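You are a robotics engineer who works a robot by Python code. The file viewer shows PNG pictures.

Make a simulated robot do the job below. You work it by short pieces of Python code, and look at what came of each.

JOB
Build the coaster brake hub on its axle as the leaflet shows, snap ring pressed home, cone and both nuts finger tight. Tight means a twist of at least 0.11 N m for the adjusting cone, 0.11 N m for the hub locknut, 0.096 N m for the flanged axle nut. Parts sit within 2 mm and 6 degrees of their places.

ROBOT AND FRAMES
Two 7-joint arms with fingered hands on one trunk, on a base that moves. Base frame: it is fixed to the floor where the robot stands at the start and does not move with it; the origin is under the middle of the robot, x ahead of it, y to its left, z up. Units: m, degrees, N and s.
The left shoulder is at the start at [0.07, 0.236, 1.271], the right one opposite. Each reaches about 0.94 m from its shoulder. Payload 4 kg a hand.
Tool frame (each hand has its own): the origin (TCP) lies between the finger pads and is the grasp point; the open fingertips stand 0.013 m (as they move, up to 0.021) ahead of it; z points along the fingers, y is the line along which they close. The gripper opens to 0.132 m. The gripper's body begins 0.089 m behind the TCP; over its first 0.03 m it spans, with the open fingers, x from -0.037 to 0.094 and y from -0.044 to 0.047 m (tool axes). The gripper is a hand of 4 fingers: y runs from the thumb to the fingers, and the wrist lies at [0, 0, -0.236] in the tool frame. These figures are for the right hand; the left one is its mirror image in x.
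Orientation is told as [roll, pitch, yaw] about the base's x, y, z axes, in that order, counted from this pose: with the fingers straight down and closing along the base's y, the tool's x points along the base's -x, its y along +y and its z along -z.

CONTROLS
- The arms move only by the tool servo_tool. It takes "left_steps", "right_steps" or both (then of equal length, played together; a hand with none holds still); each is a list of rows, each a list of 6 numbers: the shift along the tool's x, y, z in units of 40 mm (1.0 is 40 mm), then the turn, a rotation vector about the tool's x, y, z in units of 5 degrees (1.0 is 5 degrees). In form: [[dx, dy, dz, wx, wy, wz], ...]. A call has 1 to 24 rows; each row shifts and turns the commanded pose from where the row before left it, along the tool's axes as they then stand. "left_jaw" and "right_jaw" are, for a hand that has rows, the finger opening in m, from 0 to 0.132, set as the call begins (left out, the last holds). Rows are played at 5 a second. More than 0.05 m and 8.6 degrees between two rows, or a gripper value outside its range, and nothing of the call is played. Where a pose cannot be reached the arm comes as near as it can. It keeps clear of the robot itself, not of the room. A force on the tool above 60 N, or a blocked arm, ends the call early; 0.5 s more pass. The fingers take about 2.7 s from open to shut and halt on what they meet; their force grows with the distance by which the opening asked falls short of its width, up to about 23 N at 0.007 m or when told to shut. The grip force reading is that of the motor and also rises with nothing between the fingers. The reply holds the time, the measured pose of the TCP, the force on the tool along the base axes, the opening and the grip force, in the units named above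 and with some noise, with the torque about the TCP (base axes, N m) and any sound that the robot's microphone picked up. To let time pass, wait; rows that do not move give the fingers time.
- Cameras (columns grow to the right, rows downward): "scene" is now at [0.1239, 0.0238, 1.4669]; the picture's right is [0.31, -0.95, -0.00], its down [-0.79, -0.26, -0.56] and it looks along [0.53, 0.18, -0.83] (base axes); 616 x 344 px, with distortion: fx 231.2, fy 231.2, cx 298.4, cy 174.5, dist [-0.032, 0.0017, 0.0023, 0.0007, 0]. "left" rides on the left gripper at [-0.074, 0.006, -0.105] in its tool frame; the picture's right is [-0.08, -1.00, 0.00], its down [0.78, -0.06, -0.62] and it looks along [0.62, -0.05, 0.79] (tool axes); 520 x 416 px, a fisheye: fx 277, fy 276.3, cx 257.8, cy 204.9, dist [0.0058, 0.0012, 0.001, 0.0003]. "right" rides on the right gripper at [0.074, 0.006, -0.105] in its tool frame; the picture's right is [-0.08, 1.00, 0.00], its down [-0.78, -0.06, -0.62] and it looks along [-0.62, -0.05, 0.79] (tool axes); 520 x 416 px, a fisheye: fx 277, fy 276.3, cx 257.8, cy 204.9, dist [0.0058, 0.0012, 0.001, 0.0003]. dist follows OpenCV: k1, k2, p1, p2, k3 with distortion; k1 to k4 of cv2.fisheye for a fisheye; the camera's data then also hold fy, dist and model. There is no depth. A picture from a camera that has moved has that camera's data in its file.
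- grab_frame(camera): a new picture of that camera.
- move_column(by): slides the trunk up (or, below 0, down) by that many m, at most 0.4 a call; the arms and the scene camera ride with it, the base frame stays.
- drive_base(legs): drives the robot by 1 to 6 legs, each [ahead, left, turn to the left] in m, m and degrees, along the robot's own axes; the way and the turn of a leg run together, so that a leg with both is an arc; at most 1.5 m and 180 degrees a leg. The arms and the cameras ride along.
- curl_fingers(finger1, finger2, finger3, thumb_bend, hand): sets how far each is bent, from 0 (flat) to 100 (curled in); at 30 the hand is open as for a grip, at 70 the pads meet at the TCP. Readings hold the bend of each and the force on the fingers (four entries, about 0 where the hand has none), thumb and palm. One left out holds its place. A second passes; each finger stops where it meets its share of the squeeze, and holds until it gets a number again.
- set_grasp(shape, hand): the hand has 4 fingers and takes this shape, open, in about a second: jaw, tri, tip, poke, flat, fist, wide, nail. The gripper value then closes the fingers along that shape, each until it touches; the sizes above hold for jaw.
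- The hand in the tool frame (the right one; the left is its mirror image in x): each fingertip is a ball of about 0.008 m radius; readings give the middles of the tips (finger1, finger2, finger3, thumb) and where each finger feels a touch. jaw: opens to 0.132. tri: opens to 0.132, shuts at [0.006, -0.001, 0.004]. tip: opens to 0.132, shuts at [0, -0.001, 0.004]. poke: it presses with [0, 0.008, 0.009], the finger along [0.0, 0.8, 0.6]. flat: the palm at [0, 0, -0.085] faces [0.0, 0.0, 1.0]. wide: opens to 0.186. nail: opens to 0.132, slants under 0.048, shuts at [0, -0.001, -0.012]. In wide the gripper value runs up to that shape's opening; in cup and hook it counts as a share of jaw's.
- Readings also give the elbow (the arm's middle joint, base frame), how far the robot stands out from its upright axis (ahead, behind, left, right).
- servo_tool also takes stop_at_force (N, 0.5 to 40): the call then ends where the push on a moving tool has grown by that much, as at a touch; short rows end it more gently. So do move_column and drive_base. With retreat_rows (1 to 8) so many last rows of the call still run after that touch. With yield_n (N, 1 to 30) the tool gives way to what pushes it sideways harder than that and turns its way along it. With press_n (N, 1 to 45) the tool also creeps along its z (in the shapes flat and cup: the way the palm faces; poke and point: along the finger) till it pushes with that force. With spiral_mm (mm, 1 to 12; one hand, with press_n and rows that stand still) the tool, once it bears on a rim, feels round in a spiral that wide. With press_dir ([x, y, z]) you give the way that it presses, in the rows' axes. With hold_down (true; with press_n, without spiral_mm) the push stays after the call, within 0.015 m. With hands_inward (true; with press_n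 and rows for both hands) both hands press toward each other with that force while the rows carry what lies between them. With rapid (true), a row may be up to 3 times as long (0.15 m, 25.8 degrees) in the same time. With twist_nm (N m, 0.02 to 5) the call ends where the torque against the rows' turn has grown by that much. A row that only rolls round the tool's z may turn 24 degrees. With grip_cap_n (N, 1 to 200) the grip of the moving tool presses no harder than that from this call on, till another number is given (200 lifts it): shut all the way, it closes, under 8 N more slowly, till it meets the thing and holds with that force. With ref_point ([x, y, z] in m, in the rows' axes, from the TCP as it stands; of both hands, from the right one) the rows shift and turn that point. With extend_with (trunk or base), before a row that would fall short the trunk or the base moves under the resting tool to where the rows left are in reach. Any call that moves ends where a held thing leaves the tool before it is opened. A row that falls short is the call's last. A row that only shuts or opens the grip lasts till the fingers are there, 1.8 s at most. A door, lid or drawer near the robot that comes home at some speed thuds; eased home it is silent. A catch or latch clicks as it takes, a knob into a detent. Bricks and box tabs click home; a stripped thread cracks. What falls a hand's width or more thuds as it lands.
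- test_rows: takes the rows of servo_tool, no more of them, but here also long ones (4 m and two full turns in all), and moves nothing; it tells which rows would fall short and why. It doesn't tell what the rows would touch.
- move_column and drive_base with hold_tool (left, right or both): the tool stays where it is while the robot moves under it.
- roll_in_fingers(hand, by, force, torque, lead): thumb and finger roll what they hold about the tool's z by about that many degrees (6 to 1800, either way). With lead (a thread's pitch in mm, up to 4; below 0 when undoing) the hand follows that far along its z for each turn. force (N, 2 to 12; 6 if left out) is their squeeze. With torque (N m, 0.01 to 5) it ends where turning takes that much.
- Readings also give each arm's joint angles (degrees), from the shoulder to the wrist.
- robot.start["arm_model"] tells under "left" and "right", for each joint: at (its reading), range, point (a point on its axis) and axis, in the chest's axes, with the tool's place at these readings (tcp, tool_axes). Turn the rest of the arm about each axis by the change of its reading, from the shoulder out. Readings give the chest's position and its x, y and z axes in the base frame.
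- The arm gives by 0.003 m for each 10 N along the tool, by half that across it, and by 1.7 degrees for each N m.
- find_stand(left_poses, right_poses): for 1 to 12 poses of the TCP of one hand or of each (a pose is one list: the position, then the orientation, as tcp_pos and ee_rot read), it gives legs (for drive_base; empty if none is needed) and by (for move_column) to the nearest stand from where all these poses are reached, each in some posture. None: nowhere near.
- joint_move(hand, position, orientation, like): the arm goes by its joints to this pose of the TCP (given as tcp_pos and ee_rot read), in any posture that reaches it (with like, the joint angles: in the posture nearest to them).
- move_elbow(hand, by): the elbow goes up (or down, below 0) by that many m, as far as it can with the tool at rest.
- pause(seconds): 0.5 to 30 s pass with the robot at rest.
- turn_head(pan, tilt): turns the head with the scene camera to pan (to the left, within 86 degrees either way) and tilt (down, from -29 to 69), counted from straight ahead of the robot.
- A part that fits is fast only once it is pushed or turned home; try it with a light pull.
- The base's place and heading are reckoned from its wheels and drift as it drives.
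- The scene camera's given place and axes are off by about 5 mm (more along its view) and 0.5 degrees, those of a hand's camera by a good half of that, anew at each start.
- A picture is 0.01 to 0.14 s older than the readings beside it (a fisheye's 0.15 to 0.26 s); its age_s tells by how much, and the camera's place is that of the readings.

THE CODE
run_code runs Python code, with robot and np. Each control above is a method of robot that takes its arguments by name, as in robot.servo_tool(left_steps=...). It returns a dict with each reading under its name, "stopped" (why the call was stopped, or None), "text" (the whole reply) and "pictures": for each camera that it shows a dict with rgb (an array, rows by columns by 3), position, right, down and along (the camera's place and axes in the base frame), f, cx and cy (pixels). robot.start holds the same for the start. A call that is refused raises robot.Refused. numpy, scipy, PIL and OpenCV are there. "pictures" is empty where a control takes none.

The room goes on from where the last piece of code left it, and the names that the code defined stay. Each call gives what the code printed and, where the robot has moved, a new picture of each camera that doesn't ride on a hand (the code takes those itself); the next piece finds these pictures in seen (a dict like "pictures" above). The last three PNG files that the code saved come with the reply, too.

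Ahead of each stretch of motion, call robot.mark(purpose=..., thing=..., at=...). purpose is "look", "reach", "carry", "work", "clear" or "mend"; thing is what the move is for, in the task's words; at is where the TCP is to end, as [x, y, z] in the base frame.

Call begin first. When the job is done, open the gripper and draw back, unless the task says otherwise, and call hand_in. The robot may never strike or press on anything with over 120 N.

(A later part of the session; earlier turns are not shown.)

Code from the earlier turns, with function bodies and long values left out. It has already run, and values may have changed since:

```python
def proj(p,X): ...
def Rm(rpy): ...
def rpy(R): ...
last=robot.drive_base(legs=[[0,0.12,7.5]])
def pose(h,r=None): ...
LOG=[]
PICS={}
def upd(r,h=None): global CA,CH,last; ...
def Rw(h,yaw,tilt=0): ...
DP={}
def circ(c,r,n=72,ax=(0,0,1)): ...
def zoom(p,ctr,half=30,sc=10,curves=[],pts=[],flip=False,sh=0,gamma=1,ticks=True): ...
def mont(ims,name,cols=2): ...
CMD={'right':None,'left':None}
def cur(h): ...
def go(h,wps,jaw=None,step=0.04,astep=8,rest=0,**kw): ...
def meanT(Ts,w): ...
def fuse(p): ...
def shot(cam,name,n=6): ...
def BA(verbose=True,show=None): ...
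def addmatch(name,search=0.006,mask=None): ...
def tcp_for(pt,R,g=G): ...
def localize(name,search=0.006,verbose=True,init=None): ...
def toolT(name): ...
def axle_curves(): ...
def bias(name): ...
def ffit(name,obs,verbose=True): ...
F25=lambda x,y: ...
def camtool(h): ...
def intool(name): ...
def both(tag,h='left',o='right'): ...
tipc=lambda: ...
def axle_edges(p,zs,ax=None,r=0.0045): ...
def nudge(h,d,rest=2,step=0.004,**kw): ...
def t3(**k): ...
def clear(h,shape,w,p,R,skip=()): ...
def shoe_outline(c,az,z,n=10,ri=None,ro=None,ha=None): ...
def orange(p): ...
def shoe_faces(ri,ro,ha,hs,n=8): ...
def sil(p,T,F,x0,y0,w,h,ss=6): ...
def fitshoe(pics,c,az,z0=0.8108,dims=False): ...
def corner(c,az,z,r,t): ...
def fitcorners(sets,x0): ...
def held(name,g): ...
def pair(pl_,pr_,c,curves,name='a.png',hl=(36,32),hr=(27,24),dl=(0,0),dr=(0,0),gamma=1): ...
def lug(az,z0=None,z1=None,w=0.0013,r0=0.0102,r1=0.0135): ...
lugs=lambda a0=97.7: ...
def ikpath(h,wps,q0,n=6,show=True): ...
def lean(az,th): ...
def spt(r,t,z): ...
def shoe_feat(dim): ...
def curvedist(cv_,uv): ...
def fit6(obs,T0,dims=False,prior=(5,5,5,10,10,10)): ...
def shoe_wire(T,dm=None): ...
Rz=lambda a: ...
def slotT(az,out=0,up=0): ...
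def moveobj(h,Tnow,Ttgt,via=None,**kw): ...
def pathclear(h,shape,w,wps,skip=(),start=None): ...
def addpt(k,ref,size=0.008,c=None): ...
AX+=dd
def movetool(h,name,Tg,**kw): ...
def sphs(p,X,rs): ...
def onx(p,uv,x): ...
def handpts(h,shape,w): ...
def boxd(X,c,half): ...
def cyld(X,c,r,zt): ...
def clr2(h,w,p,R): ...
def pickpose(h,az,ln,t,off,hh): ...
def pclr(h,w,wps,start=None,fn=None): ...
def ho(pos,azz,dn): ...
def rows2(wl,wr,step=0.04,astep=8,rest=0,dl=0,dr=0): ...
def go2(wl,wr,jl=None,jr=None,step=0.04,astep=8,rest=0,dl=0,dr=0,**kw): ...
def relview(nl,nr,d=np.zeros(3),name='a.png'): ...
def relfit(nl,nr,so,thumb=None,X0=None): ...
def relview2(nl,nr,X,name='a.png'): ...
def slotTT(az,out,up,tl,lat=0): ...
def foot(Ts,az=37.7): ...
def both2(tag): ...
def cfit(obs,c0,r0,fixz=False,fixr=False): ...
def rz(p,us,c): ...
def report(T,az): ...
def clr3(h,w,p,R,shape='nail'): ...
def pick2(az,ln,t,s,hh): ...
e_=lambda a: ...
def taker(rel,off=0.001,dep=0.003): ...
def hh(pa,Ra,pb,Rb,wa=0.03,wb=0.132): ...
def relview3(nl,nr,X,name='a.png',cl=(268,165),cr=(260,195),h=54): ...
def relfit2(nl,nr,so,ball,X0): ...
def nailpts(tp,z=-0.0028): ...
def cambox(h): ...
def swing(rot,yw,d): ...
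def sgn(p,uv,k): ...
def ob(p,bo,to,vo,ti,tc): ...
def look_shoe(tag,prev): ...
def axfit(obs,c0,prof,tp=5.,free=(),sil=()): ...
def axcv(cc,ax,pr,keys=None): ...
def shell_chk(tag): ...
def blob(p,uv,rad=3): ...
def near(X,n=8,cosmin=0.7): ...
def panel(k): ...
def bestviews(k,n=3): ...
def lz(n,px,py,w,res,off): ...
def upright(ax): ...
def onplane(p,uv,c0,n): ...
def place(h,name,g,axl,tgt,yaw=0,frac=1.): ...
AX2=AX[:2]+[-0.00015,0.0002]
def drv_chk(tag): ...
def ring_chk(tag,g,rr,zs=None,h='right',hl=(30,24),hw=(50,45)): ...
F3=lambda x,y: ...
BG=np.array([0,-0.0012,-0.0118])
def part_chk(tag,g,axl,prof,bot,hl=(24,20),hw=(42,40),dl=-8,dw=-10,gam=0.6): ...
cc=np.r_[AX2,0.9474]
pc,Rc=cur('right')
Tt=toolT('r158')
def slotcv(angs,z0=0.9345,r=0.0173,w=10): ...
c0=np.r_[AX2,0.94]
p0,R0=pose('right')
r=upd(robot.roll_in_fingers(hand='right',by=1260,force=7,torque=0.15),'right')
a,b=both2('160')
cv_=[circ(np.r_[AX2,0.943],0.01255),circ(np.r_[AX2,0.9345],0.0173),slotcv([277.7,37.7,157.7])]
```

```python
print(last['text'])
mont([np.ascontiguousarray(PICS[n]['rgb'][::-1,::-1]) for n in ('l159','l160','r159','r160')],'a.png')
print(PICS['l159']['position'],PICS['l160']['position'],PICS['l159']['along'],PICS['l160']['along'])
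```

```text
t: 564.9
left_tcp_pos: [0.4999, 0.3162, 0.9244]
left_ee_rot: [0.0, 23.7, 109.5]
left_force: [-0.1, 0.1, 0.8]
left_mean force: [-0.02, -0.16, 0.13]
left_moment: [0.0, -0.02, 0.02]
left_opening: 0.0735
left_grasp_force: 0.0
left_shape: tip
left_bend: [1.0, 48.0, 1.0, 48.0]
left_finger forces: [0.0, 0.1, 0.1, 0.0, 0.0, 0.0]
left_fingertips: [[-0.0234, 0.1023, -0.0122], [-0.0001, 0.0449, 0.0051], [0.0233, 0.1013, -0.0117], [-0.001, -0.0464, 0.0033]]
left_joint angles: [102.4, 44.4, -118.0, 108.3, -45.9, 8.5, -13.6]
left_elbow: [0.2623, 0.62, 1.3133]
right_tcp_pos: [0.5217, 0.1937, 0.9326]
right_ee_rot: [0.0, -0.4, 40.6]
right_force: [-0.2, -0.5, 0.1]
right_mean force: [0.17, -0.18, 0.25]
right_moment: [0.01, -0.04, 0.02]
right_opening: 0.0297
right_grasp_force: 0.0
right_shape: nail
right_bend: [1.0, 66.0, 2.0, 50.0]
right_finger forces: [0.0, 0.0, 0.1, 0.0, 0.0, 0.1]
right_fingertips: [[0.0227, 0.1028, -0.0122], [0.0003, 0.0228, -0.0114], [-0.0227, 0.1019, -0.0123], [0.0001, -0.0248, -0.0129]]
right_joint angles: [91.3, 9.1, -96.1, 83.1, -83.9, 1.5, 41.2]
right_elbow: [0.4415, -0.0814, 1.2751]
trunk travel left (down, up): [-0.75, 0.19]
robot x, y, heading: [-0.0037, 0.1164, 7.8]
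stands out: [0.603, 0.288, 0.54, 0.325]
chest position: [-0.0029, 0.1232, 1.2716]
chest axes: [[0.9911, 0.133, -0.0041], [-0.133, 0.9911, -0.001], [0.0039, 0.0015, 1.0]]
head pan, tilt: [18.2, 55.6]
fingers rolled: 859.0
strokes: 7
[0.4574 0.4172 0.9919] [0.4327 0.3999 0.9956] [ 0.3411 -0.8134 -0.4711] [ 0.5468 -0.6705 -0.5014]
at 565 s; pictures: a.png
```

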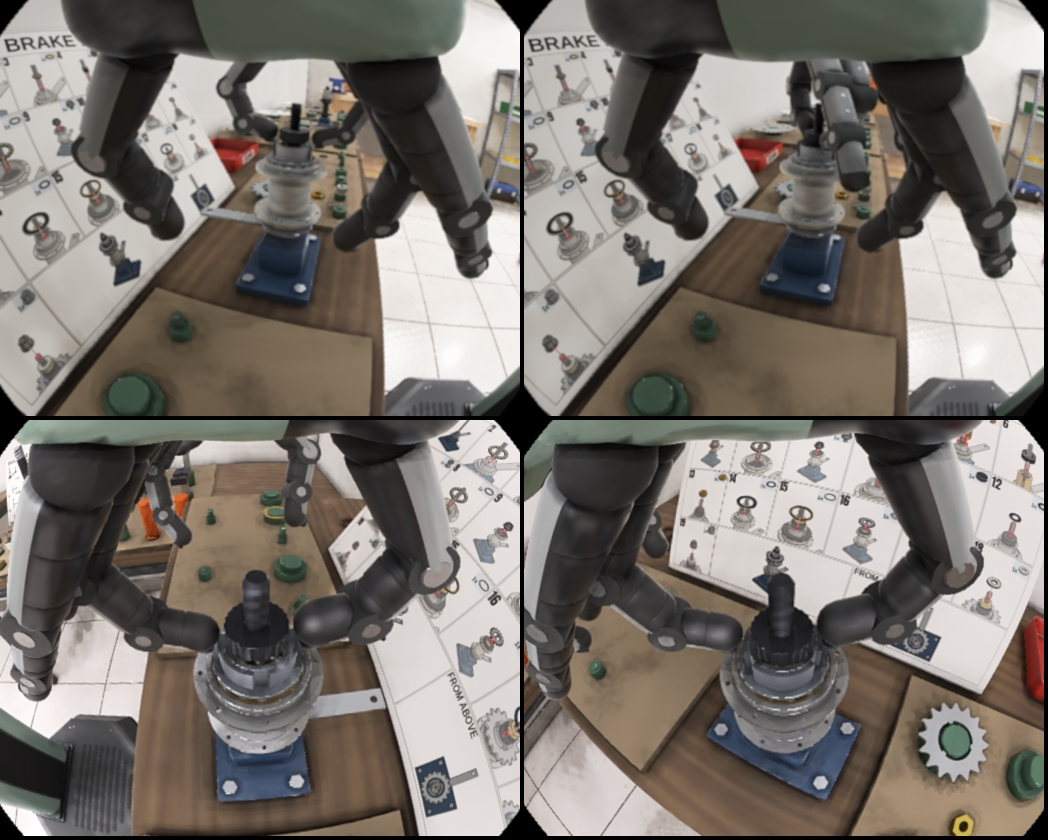

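```python
R0=np.diag([-1.,1.,-1.])
import types
G=globals(); used=set()
def names(co):
    s=set(co.co_names)
    for c in co.co_consts:
        if isinstance(c,types.CodeType): s|=names(c)
    return s
for k_,v_ in list(G.items()):
    if isinstance(v_,types.FunctionType) and v_.__globals__ is G:
        for n_ in names(v_.__code__):
            if n_ in G and not isinstance(G[n_],(types.FunctionType,types.ModuleType,type)): used.add(n_)
print(sorted(used))
print(rpy(pose('right')[1]),rpy(pose('left')[1]))
for L_ in LOG[-4:]: print(L_['t'],L_['right_tcp_pos'],L_['right_ee_rot'],L_['stopped'],L_.get('sound'),L_['left_force'],L_['right_force'])
```

```text
['AM', 'AX', 'AX2', 'AXT', 'C', 'CA', 'CAL', 'CAM', 'CH', 'CMD', 'DIM', 'DP', 'EXTRA', 'FEAT', 'GL', 'GT', 'HA', 'HD', 'HS', 'Hd', 'LH', 'LOG', 'LW', 'Ln', 'Lo', 'Lx', 'Ly', 'NL', 'NT', 'OBS', 'OBST', 'PICS', 'PT', 'R0', 'RI', 'RO', 'S', 'SC', 'T', 'T0', 'Ti', 'X', 'XC', 'ZL', 'ZM', 'ZT', 'aDt', 'aS', 'c_', 'ex', 'ey', 'gB', 'gD', 'gS', 'inv', 'last', 'lat_', 'o_', 'pD', 'pS', 'piv', 'pk', 'pvc', 'r_', 'rng', 'robot', 'ua', 'x']
[ 0.  -0.4 40.6] [  0.   23.7 109.5]
441.1 [0.5205, 0.1941, 0.9334] [0.0, -0.1, 97.7] None None [-0.5, 0.2, 0.1] [1.1, 0.3, -1.2]
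491.8 [0.5228, 0.1932, 0.9307] [-0.3, -0.4, 97.1] None None [-0.1, 0.1, -0.8] [-0.1, 0.5, 0.0]
494.9 [0.5216, 0.1927, 0.9336] [0.0, 0.0, -0.3] None None [0.8, 0.3, 0.5] [-0.2, 0.6, 0.4]
564.9 [0.5217, 0.1937, 0.9326] [0.0, -0.4, 40.6] None None [-0.1, 0.1, 0.8] [-0.2, -0.5, 0.1]
at 565 s; pictures: none, as the robot has not moved
```

```python
for n_ in ('l160','r160'):
    DP.pop(n_,None); PICS.pop(n_,None)
a,b=both2('161')
cK=np.r_[AX2,0.94]
cv_=[circ(np.r_[AX2,0.9435],0.01255),circ(np.r_[AX2,0.9345],0.0173),slotcv([277.7,37.7,157.7]),circ(np.r_[AX[:2],0.9695],0.0033)]
mont([zoom(a,proj(a,cK),(30,40),11,cv_,flip=True,sh=0.7),zoom(b,proj(b,cK)+[0,5],(56,60),8,cv_,flip=True,sh=0.7,gamma=.7),zoom(a,proj(a,cK),(30,40),11,flip=True,sh=0.7),zoom(b,proj(b,cK)+[0,5],(56,60),8,flip=True,sh=0.7,gamma=.7)],'a.png')
```

```text
l161 32 [ 0.7   0.96 -1.92  0.02  0.06 -0.09] +- [0.16 0.12 0.17 0.03 0.05 0.04] med 0.16
r161 34 [-0.09  0.22 -0.31 -0.09  0.14 -0.06] +- [0.1  0.11 0.17 0.03 0.06 0.03] med 0.10
at 565 s; pictures: a.png
```

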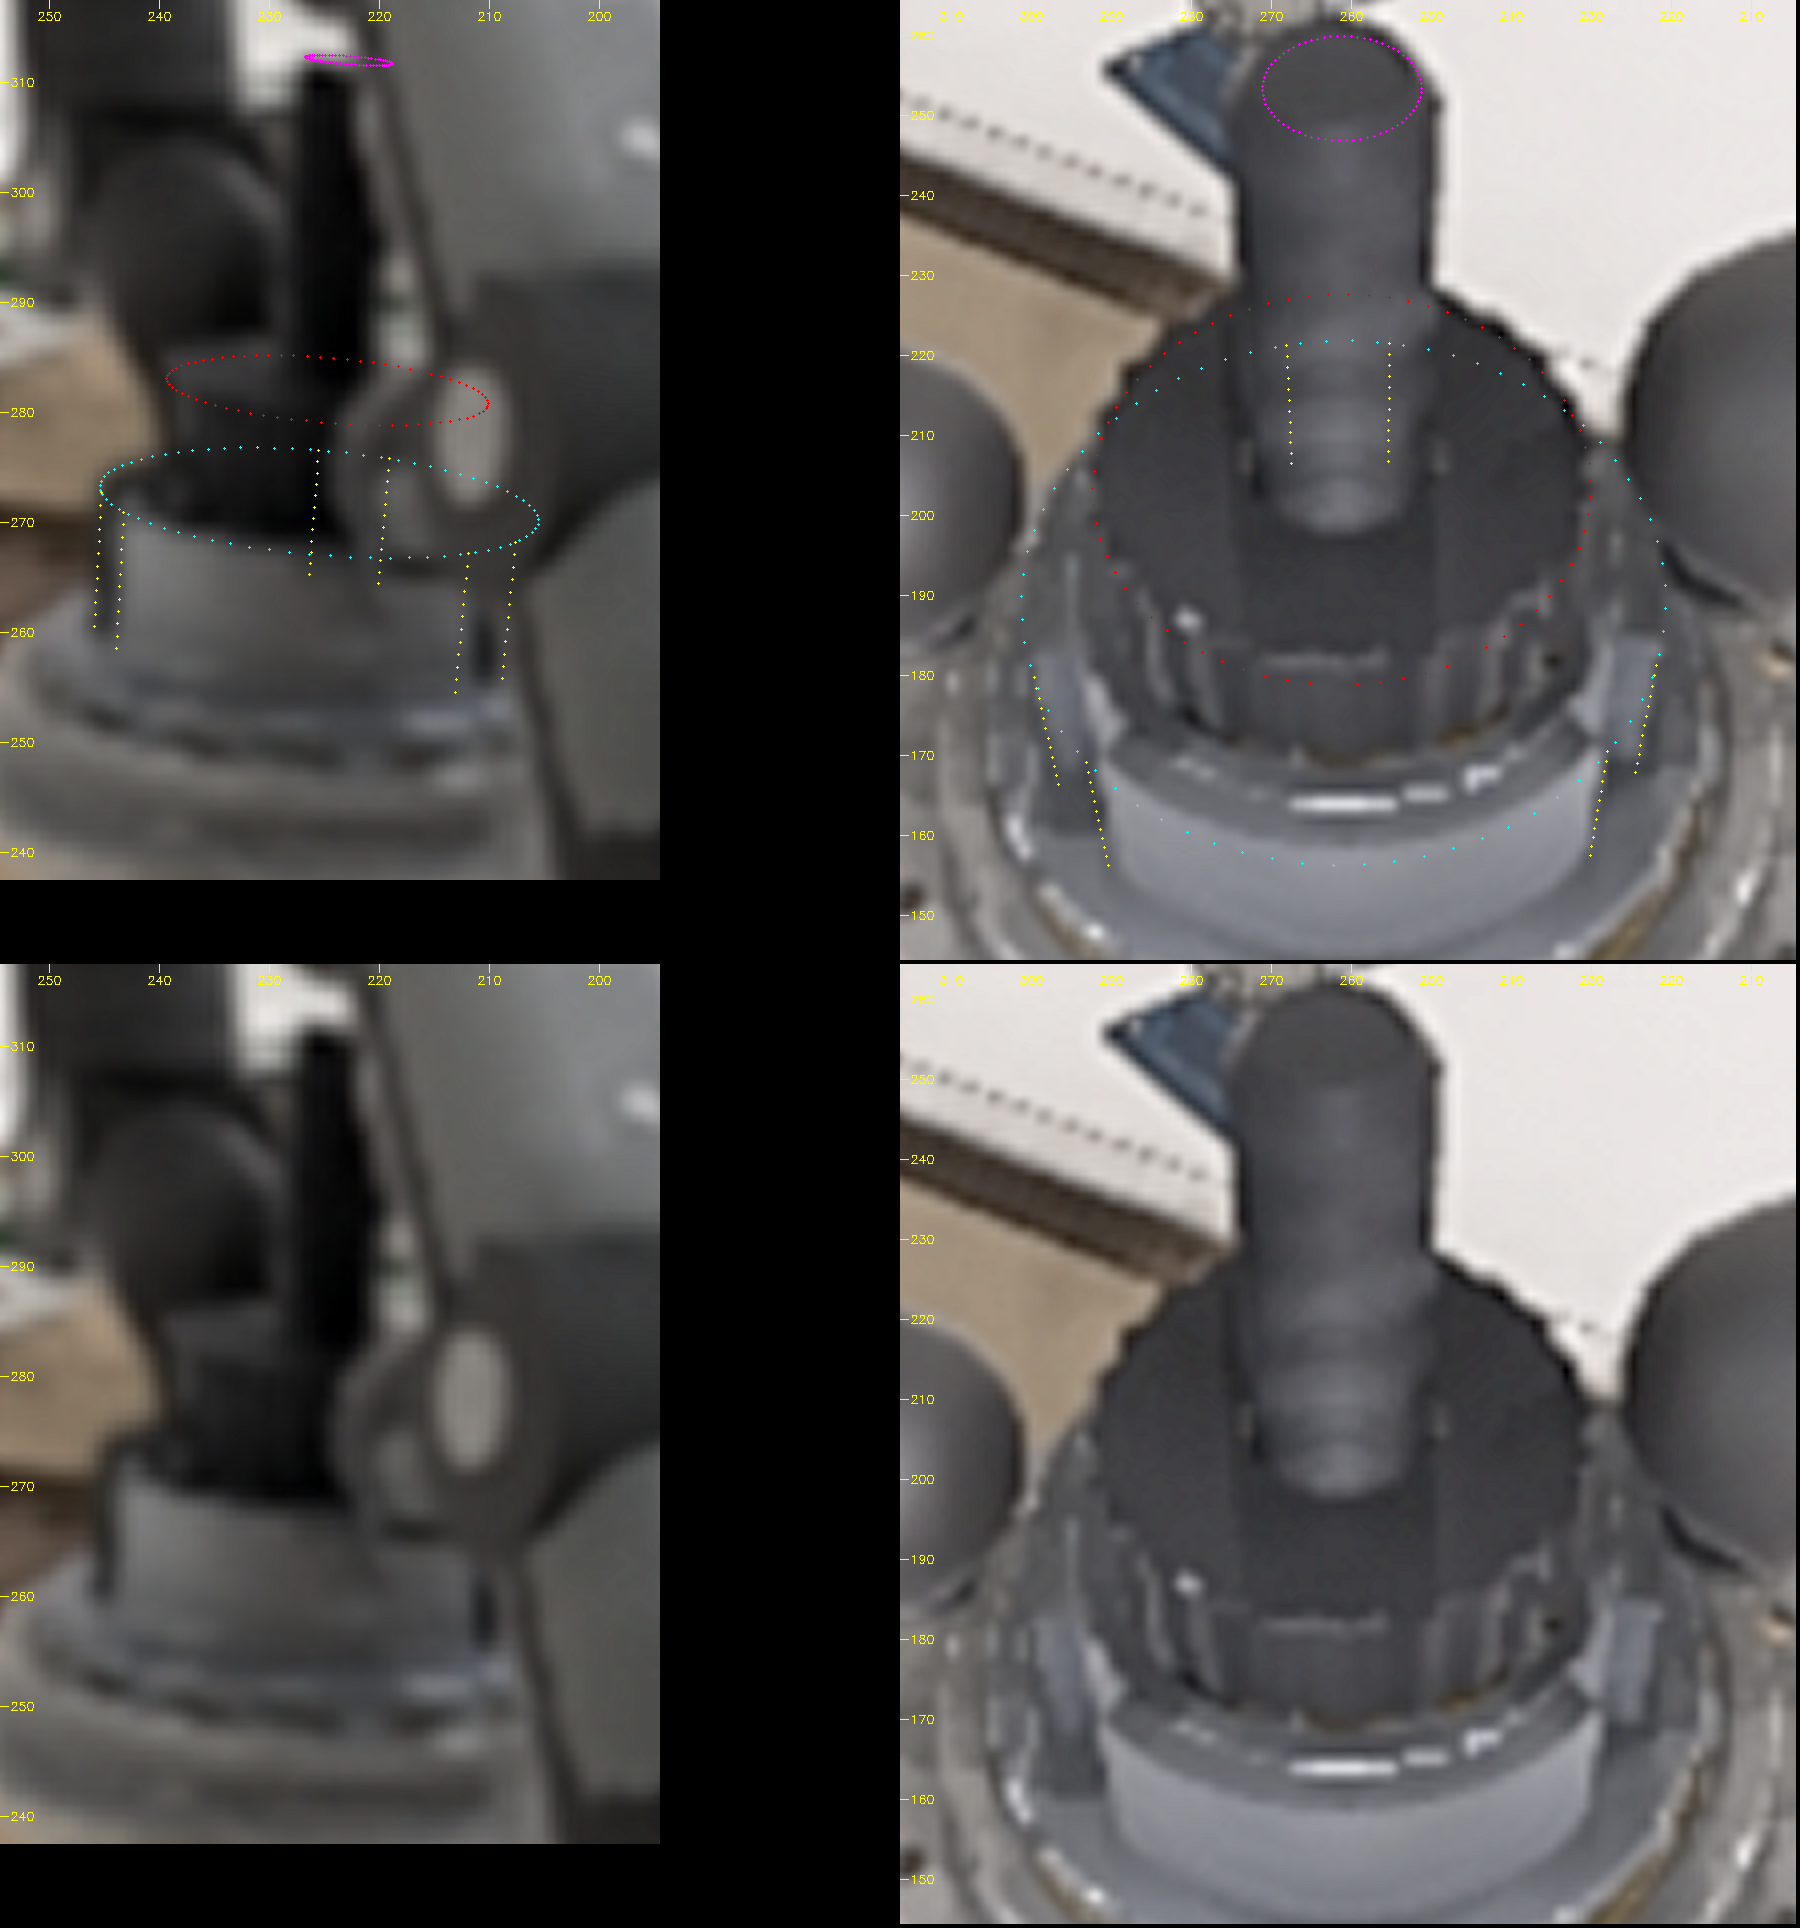

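```python
def hh2(pl,Rl,sl,wl,pr,Rr,sr,wr):
    a=handpts('left',sl,wl); b=handpts('right',sr,wr); Xa=a[:,:3]@Rl.T+pl; Xb=b[:,:3]@Rr.T+pr
    D=np.linalg.norm(Xa[:,None]-Xb[None],axis=2)-a[:,3:4]-b[None,:,3]; i,j=np.unravel_index(D.argmin(),D.shape)
    return round(float(D.min())*1000,1),a[i,:3].round(3),b[j,:3].round(3)
pl_,Rl_=pose('left'); pr_,Rr_=pose('right')
for yw in (0,10,20,30,40.6,50,60,70,80,97): print(yw,hh2(pl_,Rl_,'tip',0.0735,pr_,Rm([0,0,yw]),'nail',0.03))
mont([zoom(PICS['l161'],(215,270),(110,110),4,flip=True),zoom(PICS['r161'],(440,250),(80,110),4,flip=True)],'a.png')
```

```text
0 (22.2, array([ 0.   , -0.048, -0.002]), array([-0.023,  0.103, -0.012]))
10 (17.1, array([0.   , 0.044, 0.005]), array([ 0.023,  0.103, -0.012]))
20 (12.0, array([ 0.   ,  0.053, -0.002]), array([ 0.023,  0.103, -0.012]))
30 (6.3, array([ 0.023,  0.084, -0.015]), array([ 0.023,  0.103, -0.012]))
40.6 (1.4, array([ 0.023,  0.09 , -0.005]), array([ 0.023,  0.103, -0.012]))
50 (8.5, array([ 0.023,  0.09 , -0.005]), array([ 0.023,  0.103, -0.012]))
60 (1.8, array([ 0.023,  0.084, -0.015]), array([-0.023,  0.103, -0.012]))
70 (2.9, array([ 0.023,  0.09 , -0.005]), array([-0.023,  0.103, -0.012]))
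80 (15.7, array([ 0.023,  0.09 , -0.005]), array([-0.023,  0.103, -0.012]))
97 (45.0, array([ 0.023,  0.09 , -0.005]), array([-0.023,  0.092, -0.016]))
at 565 s; pictures: a.png
```

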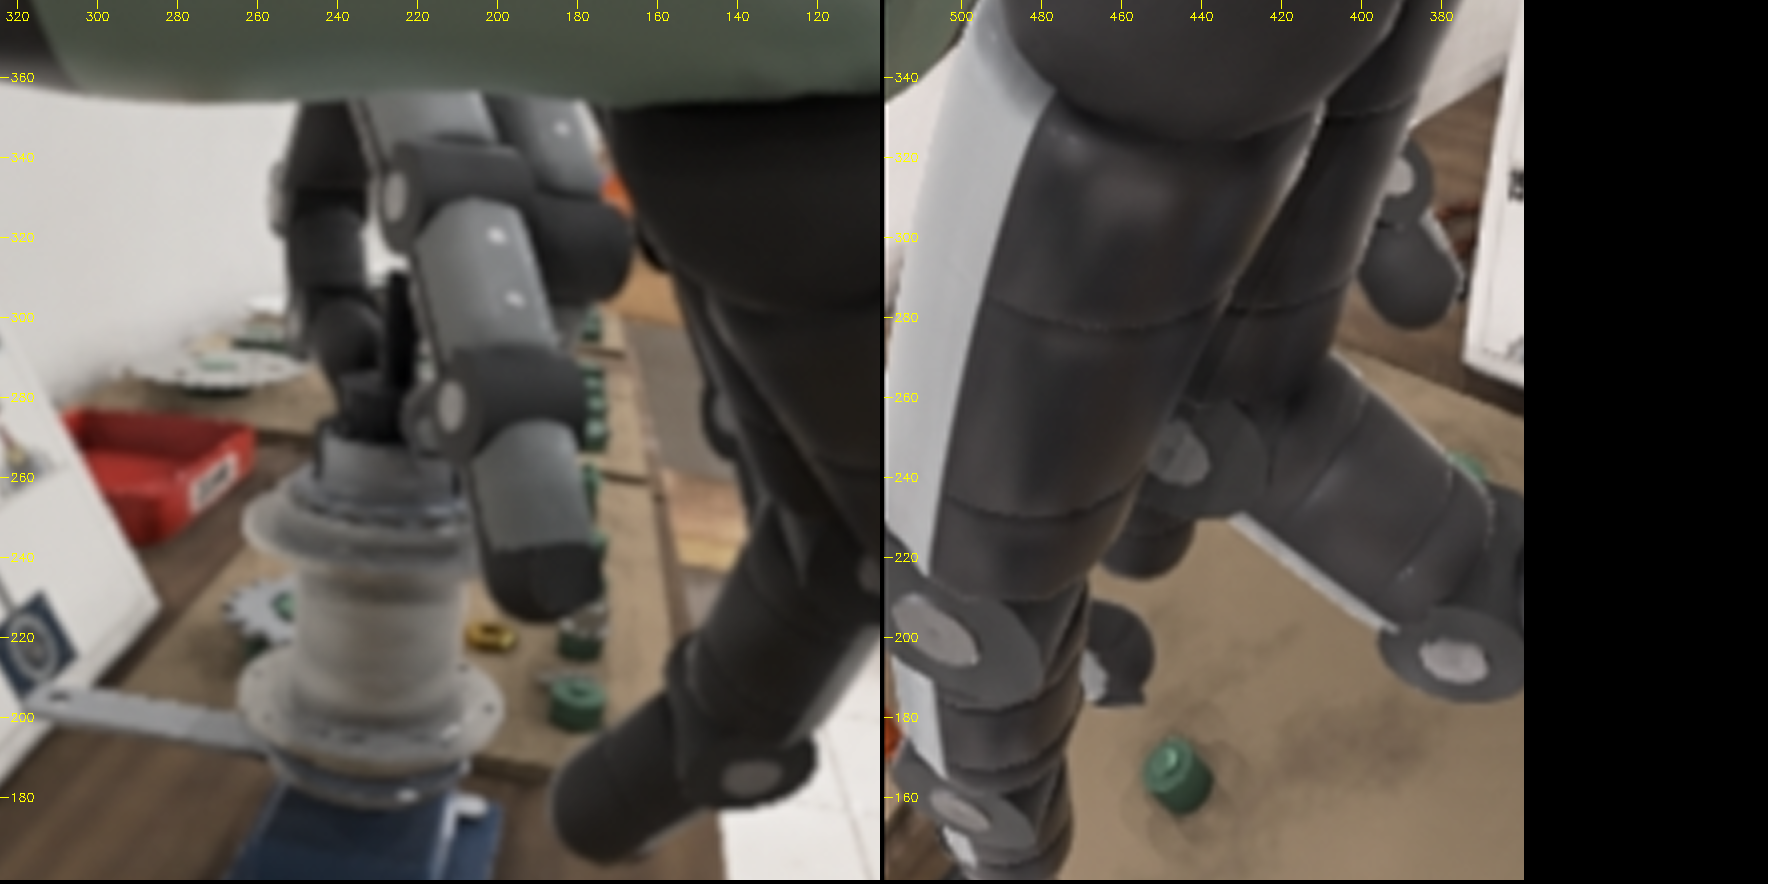

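```python
print(toolT('r161')[:3,3].round(4),bias('r161').round(4) if PICS['r161'].get('cmd') is not None else None)
robot.mark(purpose='clear',thing='left hand away from the hub',at=[0.497,0.34,0.928])
pl_,Rl_=cur('left')
go('left',[(np.array([0.497,0.340,0.928]),Rl_,0.01)])
robot.mark(purpose='work',thing='adjusting cone',at=[0.5217,0.1935,0.9322])
pr_,_=pose('right')
go('right',[(pr_+[0.0003,0,-0.0004],Rw('right',105,0))],astep=15,rest=2)
a,b=both2('162')
print(held('r162',BG).round(4))
cv_=[circ(np.r_[AX2,0.9437],0.01255),circ(np.r_[AX2,0.9345],0.0173),slotcv([277.7,37.7,157.7]),circ(np.r_[AX[:2],0.9695],0.0033)]
mont([zoom(a,proj(a,cK),(30,24),15,cv_,flip=True,sh=0.7),zoom(b,proj(b,cK)+[0,-5],(56,45),8,cv_,flip=True,sh=0.7,gamma=.7)],'a.png')
```

```text
[0.5219 0.1937 0.9324] None
t=566.0 left pos=[0.4968, 0.3411, 0.9257] rot=[0.0, 23.7, 109.5] F=[0.6, 0.0, -0.2] M=[0.02, 0.02, -0.05] open=0.0735 grip=0.1 ff=[0.0, 0.0, 0.0, 0.0, 0.0, 0.0] || left joints allow a turn about the tool's z of: [160.0, -190.0]
   read-cmd [-0.2  1.1 -2.3  0.3  0.1 -0.2]
t=567.5 right pos=[0.5231, 0.1927, 0.9318] rot=[0.2, 0.1, 113.0] F=[-0.1, 0.8, 0.2] M=[0.03, 0.0, -0.01] open=0.0297 grip=0.1 ff=[0.0, 0.1, 0.0, 0.1, 0.1, 0.1] || right joints allow a turn about the tool's z of: [200.0, -170.0]
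   read-cmd [ 1.2 -1.  -0.5 -0.2  0.1  0.3]
l162 30 [ 0.36  0.95 -1.01 -0.    0.08 -0.09] +- [0.16 0.13 0.18 0.03 0.04 0.04] med 0.17
r162 15 [-0.51  0.26 -0.75 -0.16  0.14 -0.11] +- [0.18 0.17 0.22 0.06 0.09 0.05] med 0.09
[0.5229 0.194  0.9432]
at 568 s; pictures: scene, a.png
```

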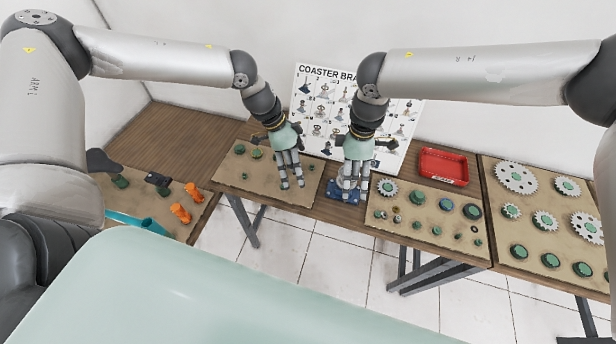

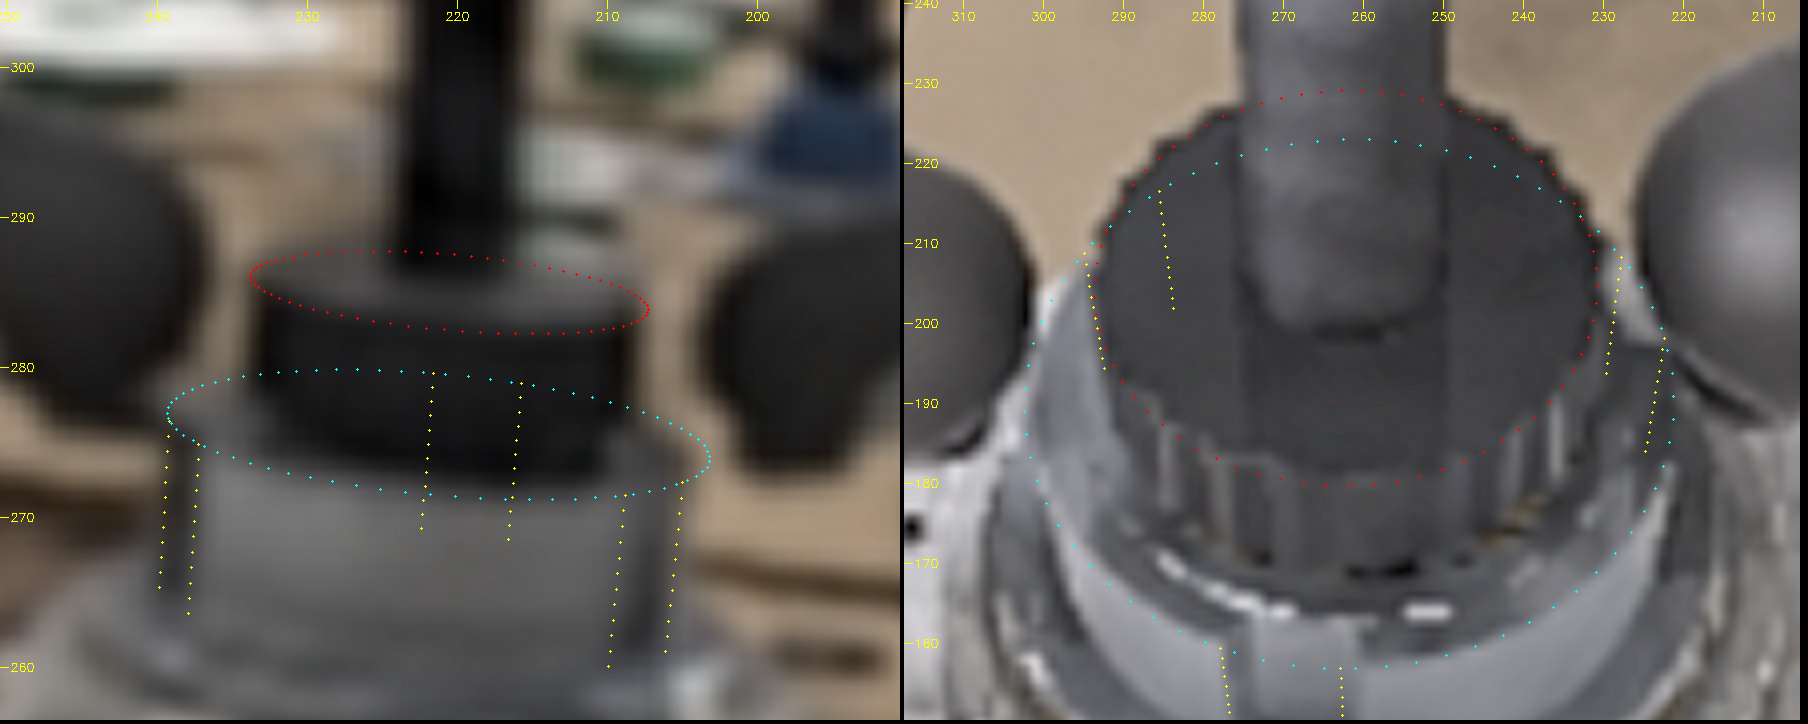

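```python
r=upd(robot.servo_tool(right_steps=[[0.]*6]*3,right_jaw=0.0,grip_cap_n=12),'right')
r=upd(robot.servo_tool(right_steps=[[0,0,0,0,0,0.4]]*14,twist_nm=0.17),'right'); CMD['right']=None
ms=[]
for i in range(5):
    g_=robot.grab_frame(camera='right')
    if 'right_moment' in g_: ms.append(g_['right_moment'])
print(ms)
```

```text
t=569.2 right pos=[0.5227, 0.1928, 0.9318] rot=[0.0, 0.1, 112.8] F=[-1.0, -0.5, 0.9] M=[-0.01, 0.0, -0.01] open=0.021 grip=5.2 ff=[0.1, 5.5, 0.0, 0.0, 4.4, 0.0] || right joints allow a turn about the tool's z of: [200.0, -170.0]
t=573.2 right pos=[0.5217, 0.1946, 0.9322] rot=[-0.2, -0.1, 84.9] F=[-0.8, 3.1, 1.2] M=[-0.06, 0.04, 0.13] open=0.0189 grip=12.5 ff=[0.1, 10.5, 0.1, 0.0, 10.8, 0.0] || right joints allow a turn about the tool's z of: [170.0, -190.0]
[]
at 573 s; pictures: scene
```

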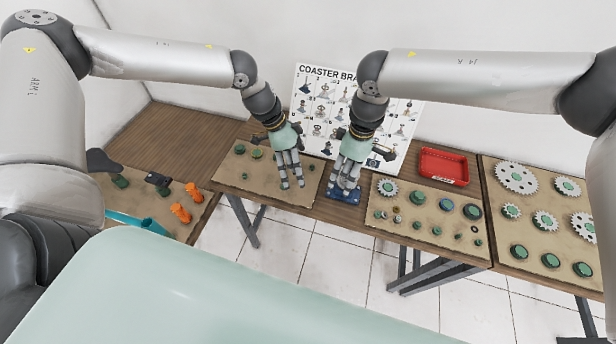

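```python
a,b=both2('163')
print(last['right_fingertips'], held('r163',BG).round(4))
cv_=[circ(np.r_[AX2,0.9435],0.01255),circ(np.r_[AX2,0.9345],0.0173),slotcv([277.7,37.7,157.7])]
mont([zoom(a,proj(a,cK),(30,24),15,cv_,flip=True,sh=0.7),zoom(b,proj(b,cK)+[0,-5],(56,45),8,cv_,flip=True,sh=0.7,gamma=.7),zoom(a,proj(a,cK),(30,24),15,flip=True,sh=0.7,gamma=.7),zoom(b,proj(b,cK)+[0,-5],(56,45),8,flip=True,sh=0.7,gamma=.6)],'a.png')
print(robot.grab_frame(camera='right').keys())
```

```text
l163 30 [ 0.43  1.15 -1.36  0.04  0.04 -0.13] +- [0.15 0.12 0.16 0.03 0.04 0.04] med 0.15
r163 21 [ 0.31  0.52  0.23 -0.18  0.09  1.63] +- [0.12 0.12 0.2  0.04 0.06 0.03] med 0.10
[[0.0225, 0.0781, 0.0032], [0.0003, 0.0169, -0.0107], [-0.0225, 0.078, 0.0029], [0.0002, -0.0198, -0.013]] [0.5235 0.1949 0.9438]
dict_keys(['stopped', 'text', 'taken', 'pictures'])
at 573 s; pictures: a.png
```

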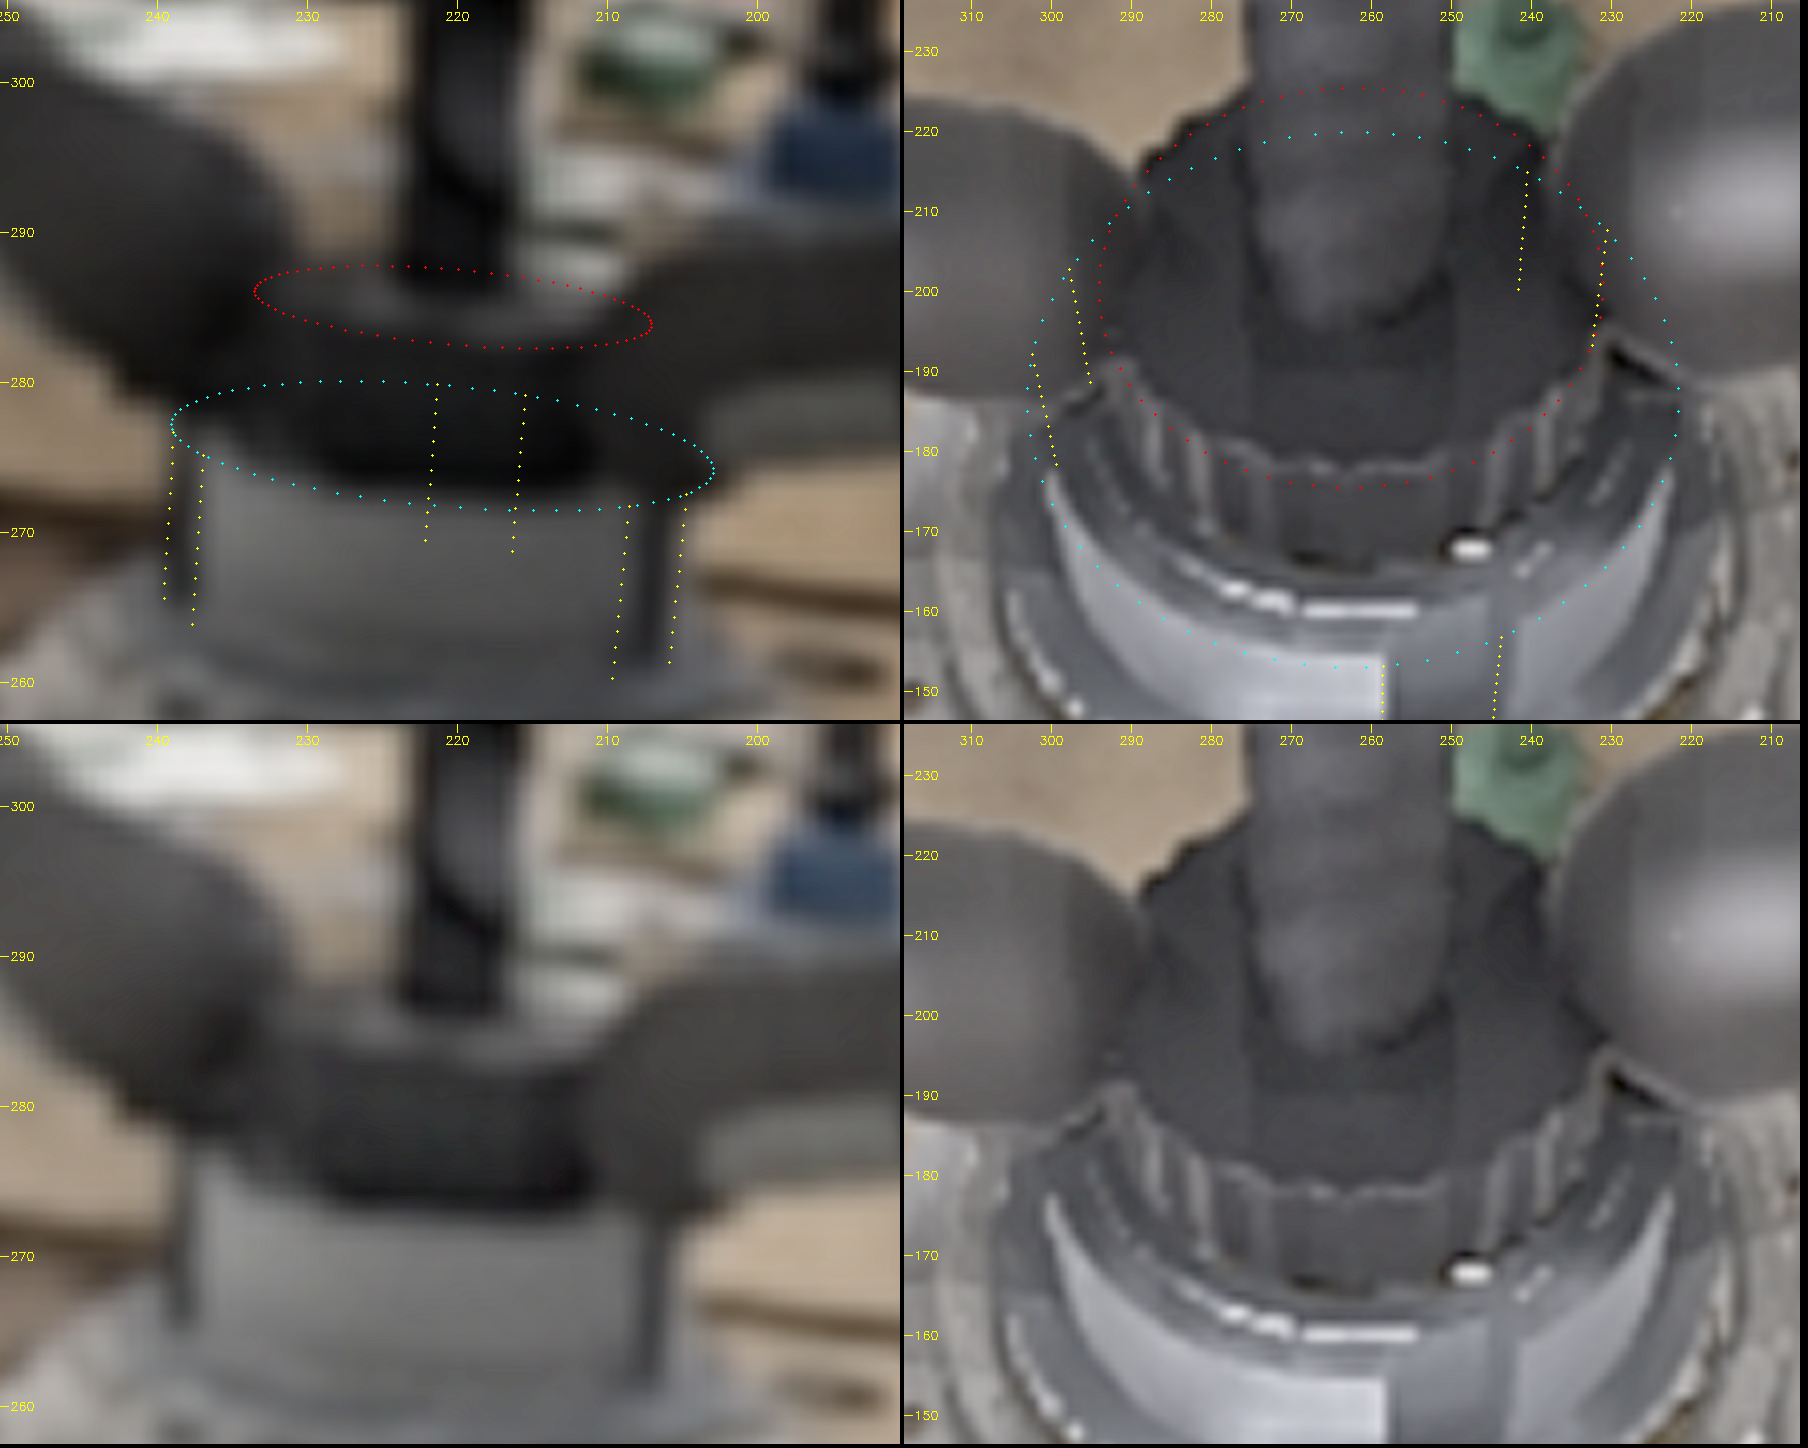

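```python
def mz(n=3,h='right'):
    o=[]
    for i in range(n):
        r=upd(robot.pause(seconds=0.5)); o.append(r[h+'_moment'][2])
    print('Mz',o,np.mean(o).round(3),'F',r[h+'_mean force']); return np.mean(o)
r=upd(robot.servo_tool(right_steps=[[0,0,0,0,0,0.0]]*2+[[0,0,0,0,0,0.3]]*10,right_jaw=0.0,grip_cap_n=19,twist_nm=0.07),'right'); CMD['right']=None
mz(3)
a,b=both2('164')
mont([zoom(a,proj(a,cK),(30,24),15,cv_,flip=True,sh=0.7),zoom(b,proj(b,cK)+[0,-5],(56,45),8,flip=True,sh=0.7,gamma=.6)],'a.png')
```

```text
t=576.2 right pos=[0.5222, 0.1928, 0.9317] rot=[0.0, 0.3, 69.8] F=[1.5, 0.0, 0.5] M=[0.0, 0.02, 0.14] open=0.0183 grip=19.5 ff=[0.0, 17.9, 0.0, 0.1, 19.2, 0.0] || right joints allow a turn about the tool's z of: [160.0, -210.0]
Mz [0.19, 0.13, 0.14] 0.153 F [2.37, -1.15, 0.42]
l164 30 [ 0.65  0.95 -1.19  0.05  0.07 -0.14] +- [0.15 0.12 0.16 0.03 0.04 0.04] med 0.17
r164 25 [ 0.1   0.63  0.08 -0.16  0.31  0.03] +- [0.14 0.11 0.18 0.03 0.07 0.03] med 0.10
at 578 s; pictures: scene, a.png
```

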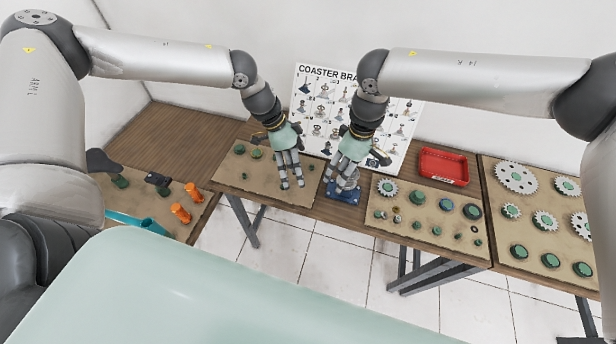

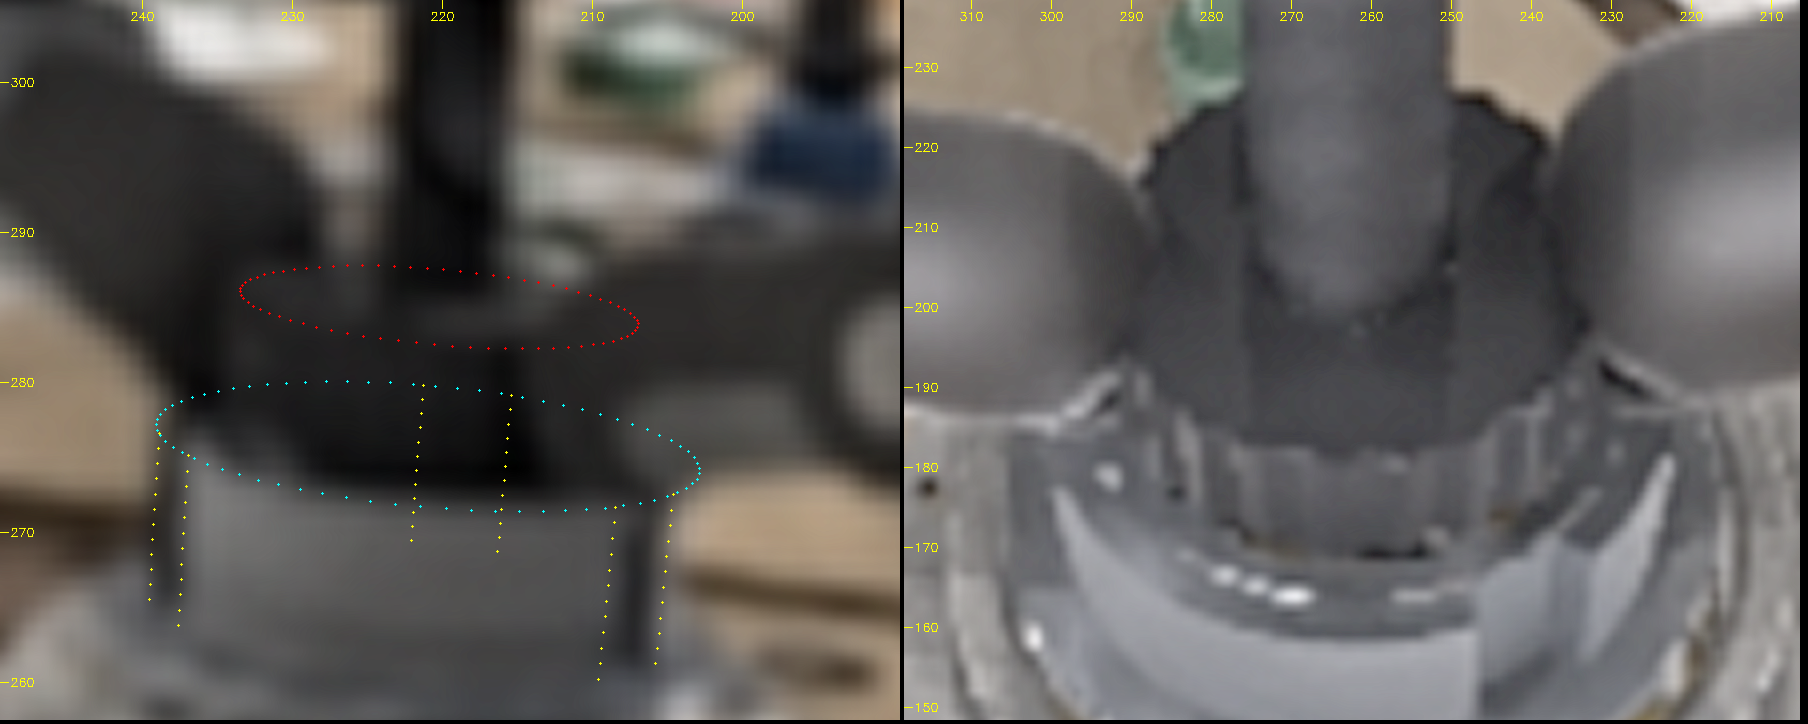

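```python
pl_,Rl_=pose('left'); pr_,Rr_=pose('right')
print([hh2(pl_,Rl_,'tip',0.0735,pr_,Rm([0,0,yw]),'nail',0.03)[0] for yw in (70,60,50,40)])
r=upd(robot.servo_tool(right_steps=[[0,0,0,0,0,0.4]]*10,twist_nm=0.06),'right'); CMD['right']=None
mz(4)
a,b=both2('165')
mont([zoom(PICS[n_],(262,195),(45,36),7,flip=True,sh=0.7,gamma=.55) for n_ in ('r162','r163','r164','r165')],'a.png')
```

```text
[26.3, 18.9, 20.7, 21.7]
t=580.2 right pos=[0.5233, 0.1934, 0.9318] rot=[-0.2, 0.1, 55.6] F=[0.3, 0.2, 1.0] M=[0.0, 0.03, 0.2] open=0.0188 grip=19.4 ff=[0.0, 19.3, 0.0, 0.1, 19.1, 0.1] STOPPED: stopped in row 9 (right hand): the torque grew by the amount asked; the commanded pose is now the measured one || right joints allow a turn about the tool's z of: [140.0, -220.0] | stopped in row 9 (right hand): the torque grew by the amount asked; the commanded pose is now the measured one
Mz [0.24, 0.27, 0.25, 0.25] 0.252 F [0.88, 0.42, -0.36]
l165 30 [ 0.47  0.97 -1.06  0.05  0.09 -0.13] +- [0.15 0.13 0.16 0.03 0.04 0.04] med 0.15
r165 32 [-0.99  0.21 -0.22 -0.07  0.16  0.01] +- [0.11 0.11 0.17 0.03 0.06 0.03] med 0.08
at 582 s; pictures: scene, a.png
```

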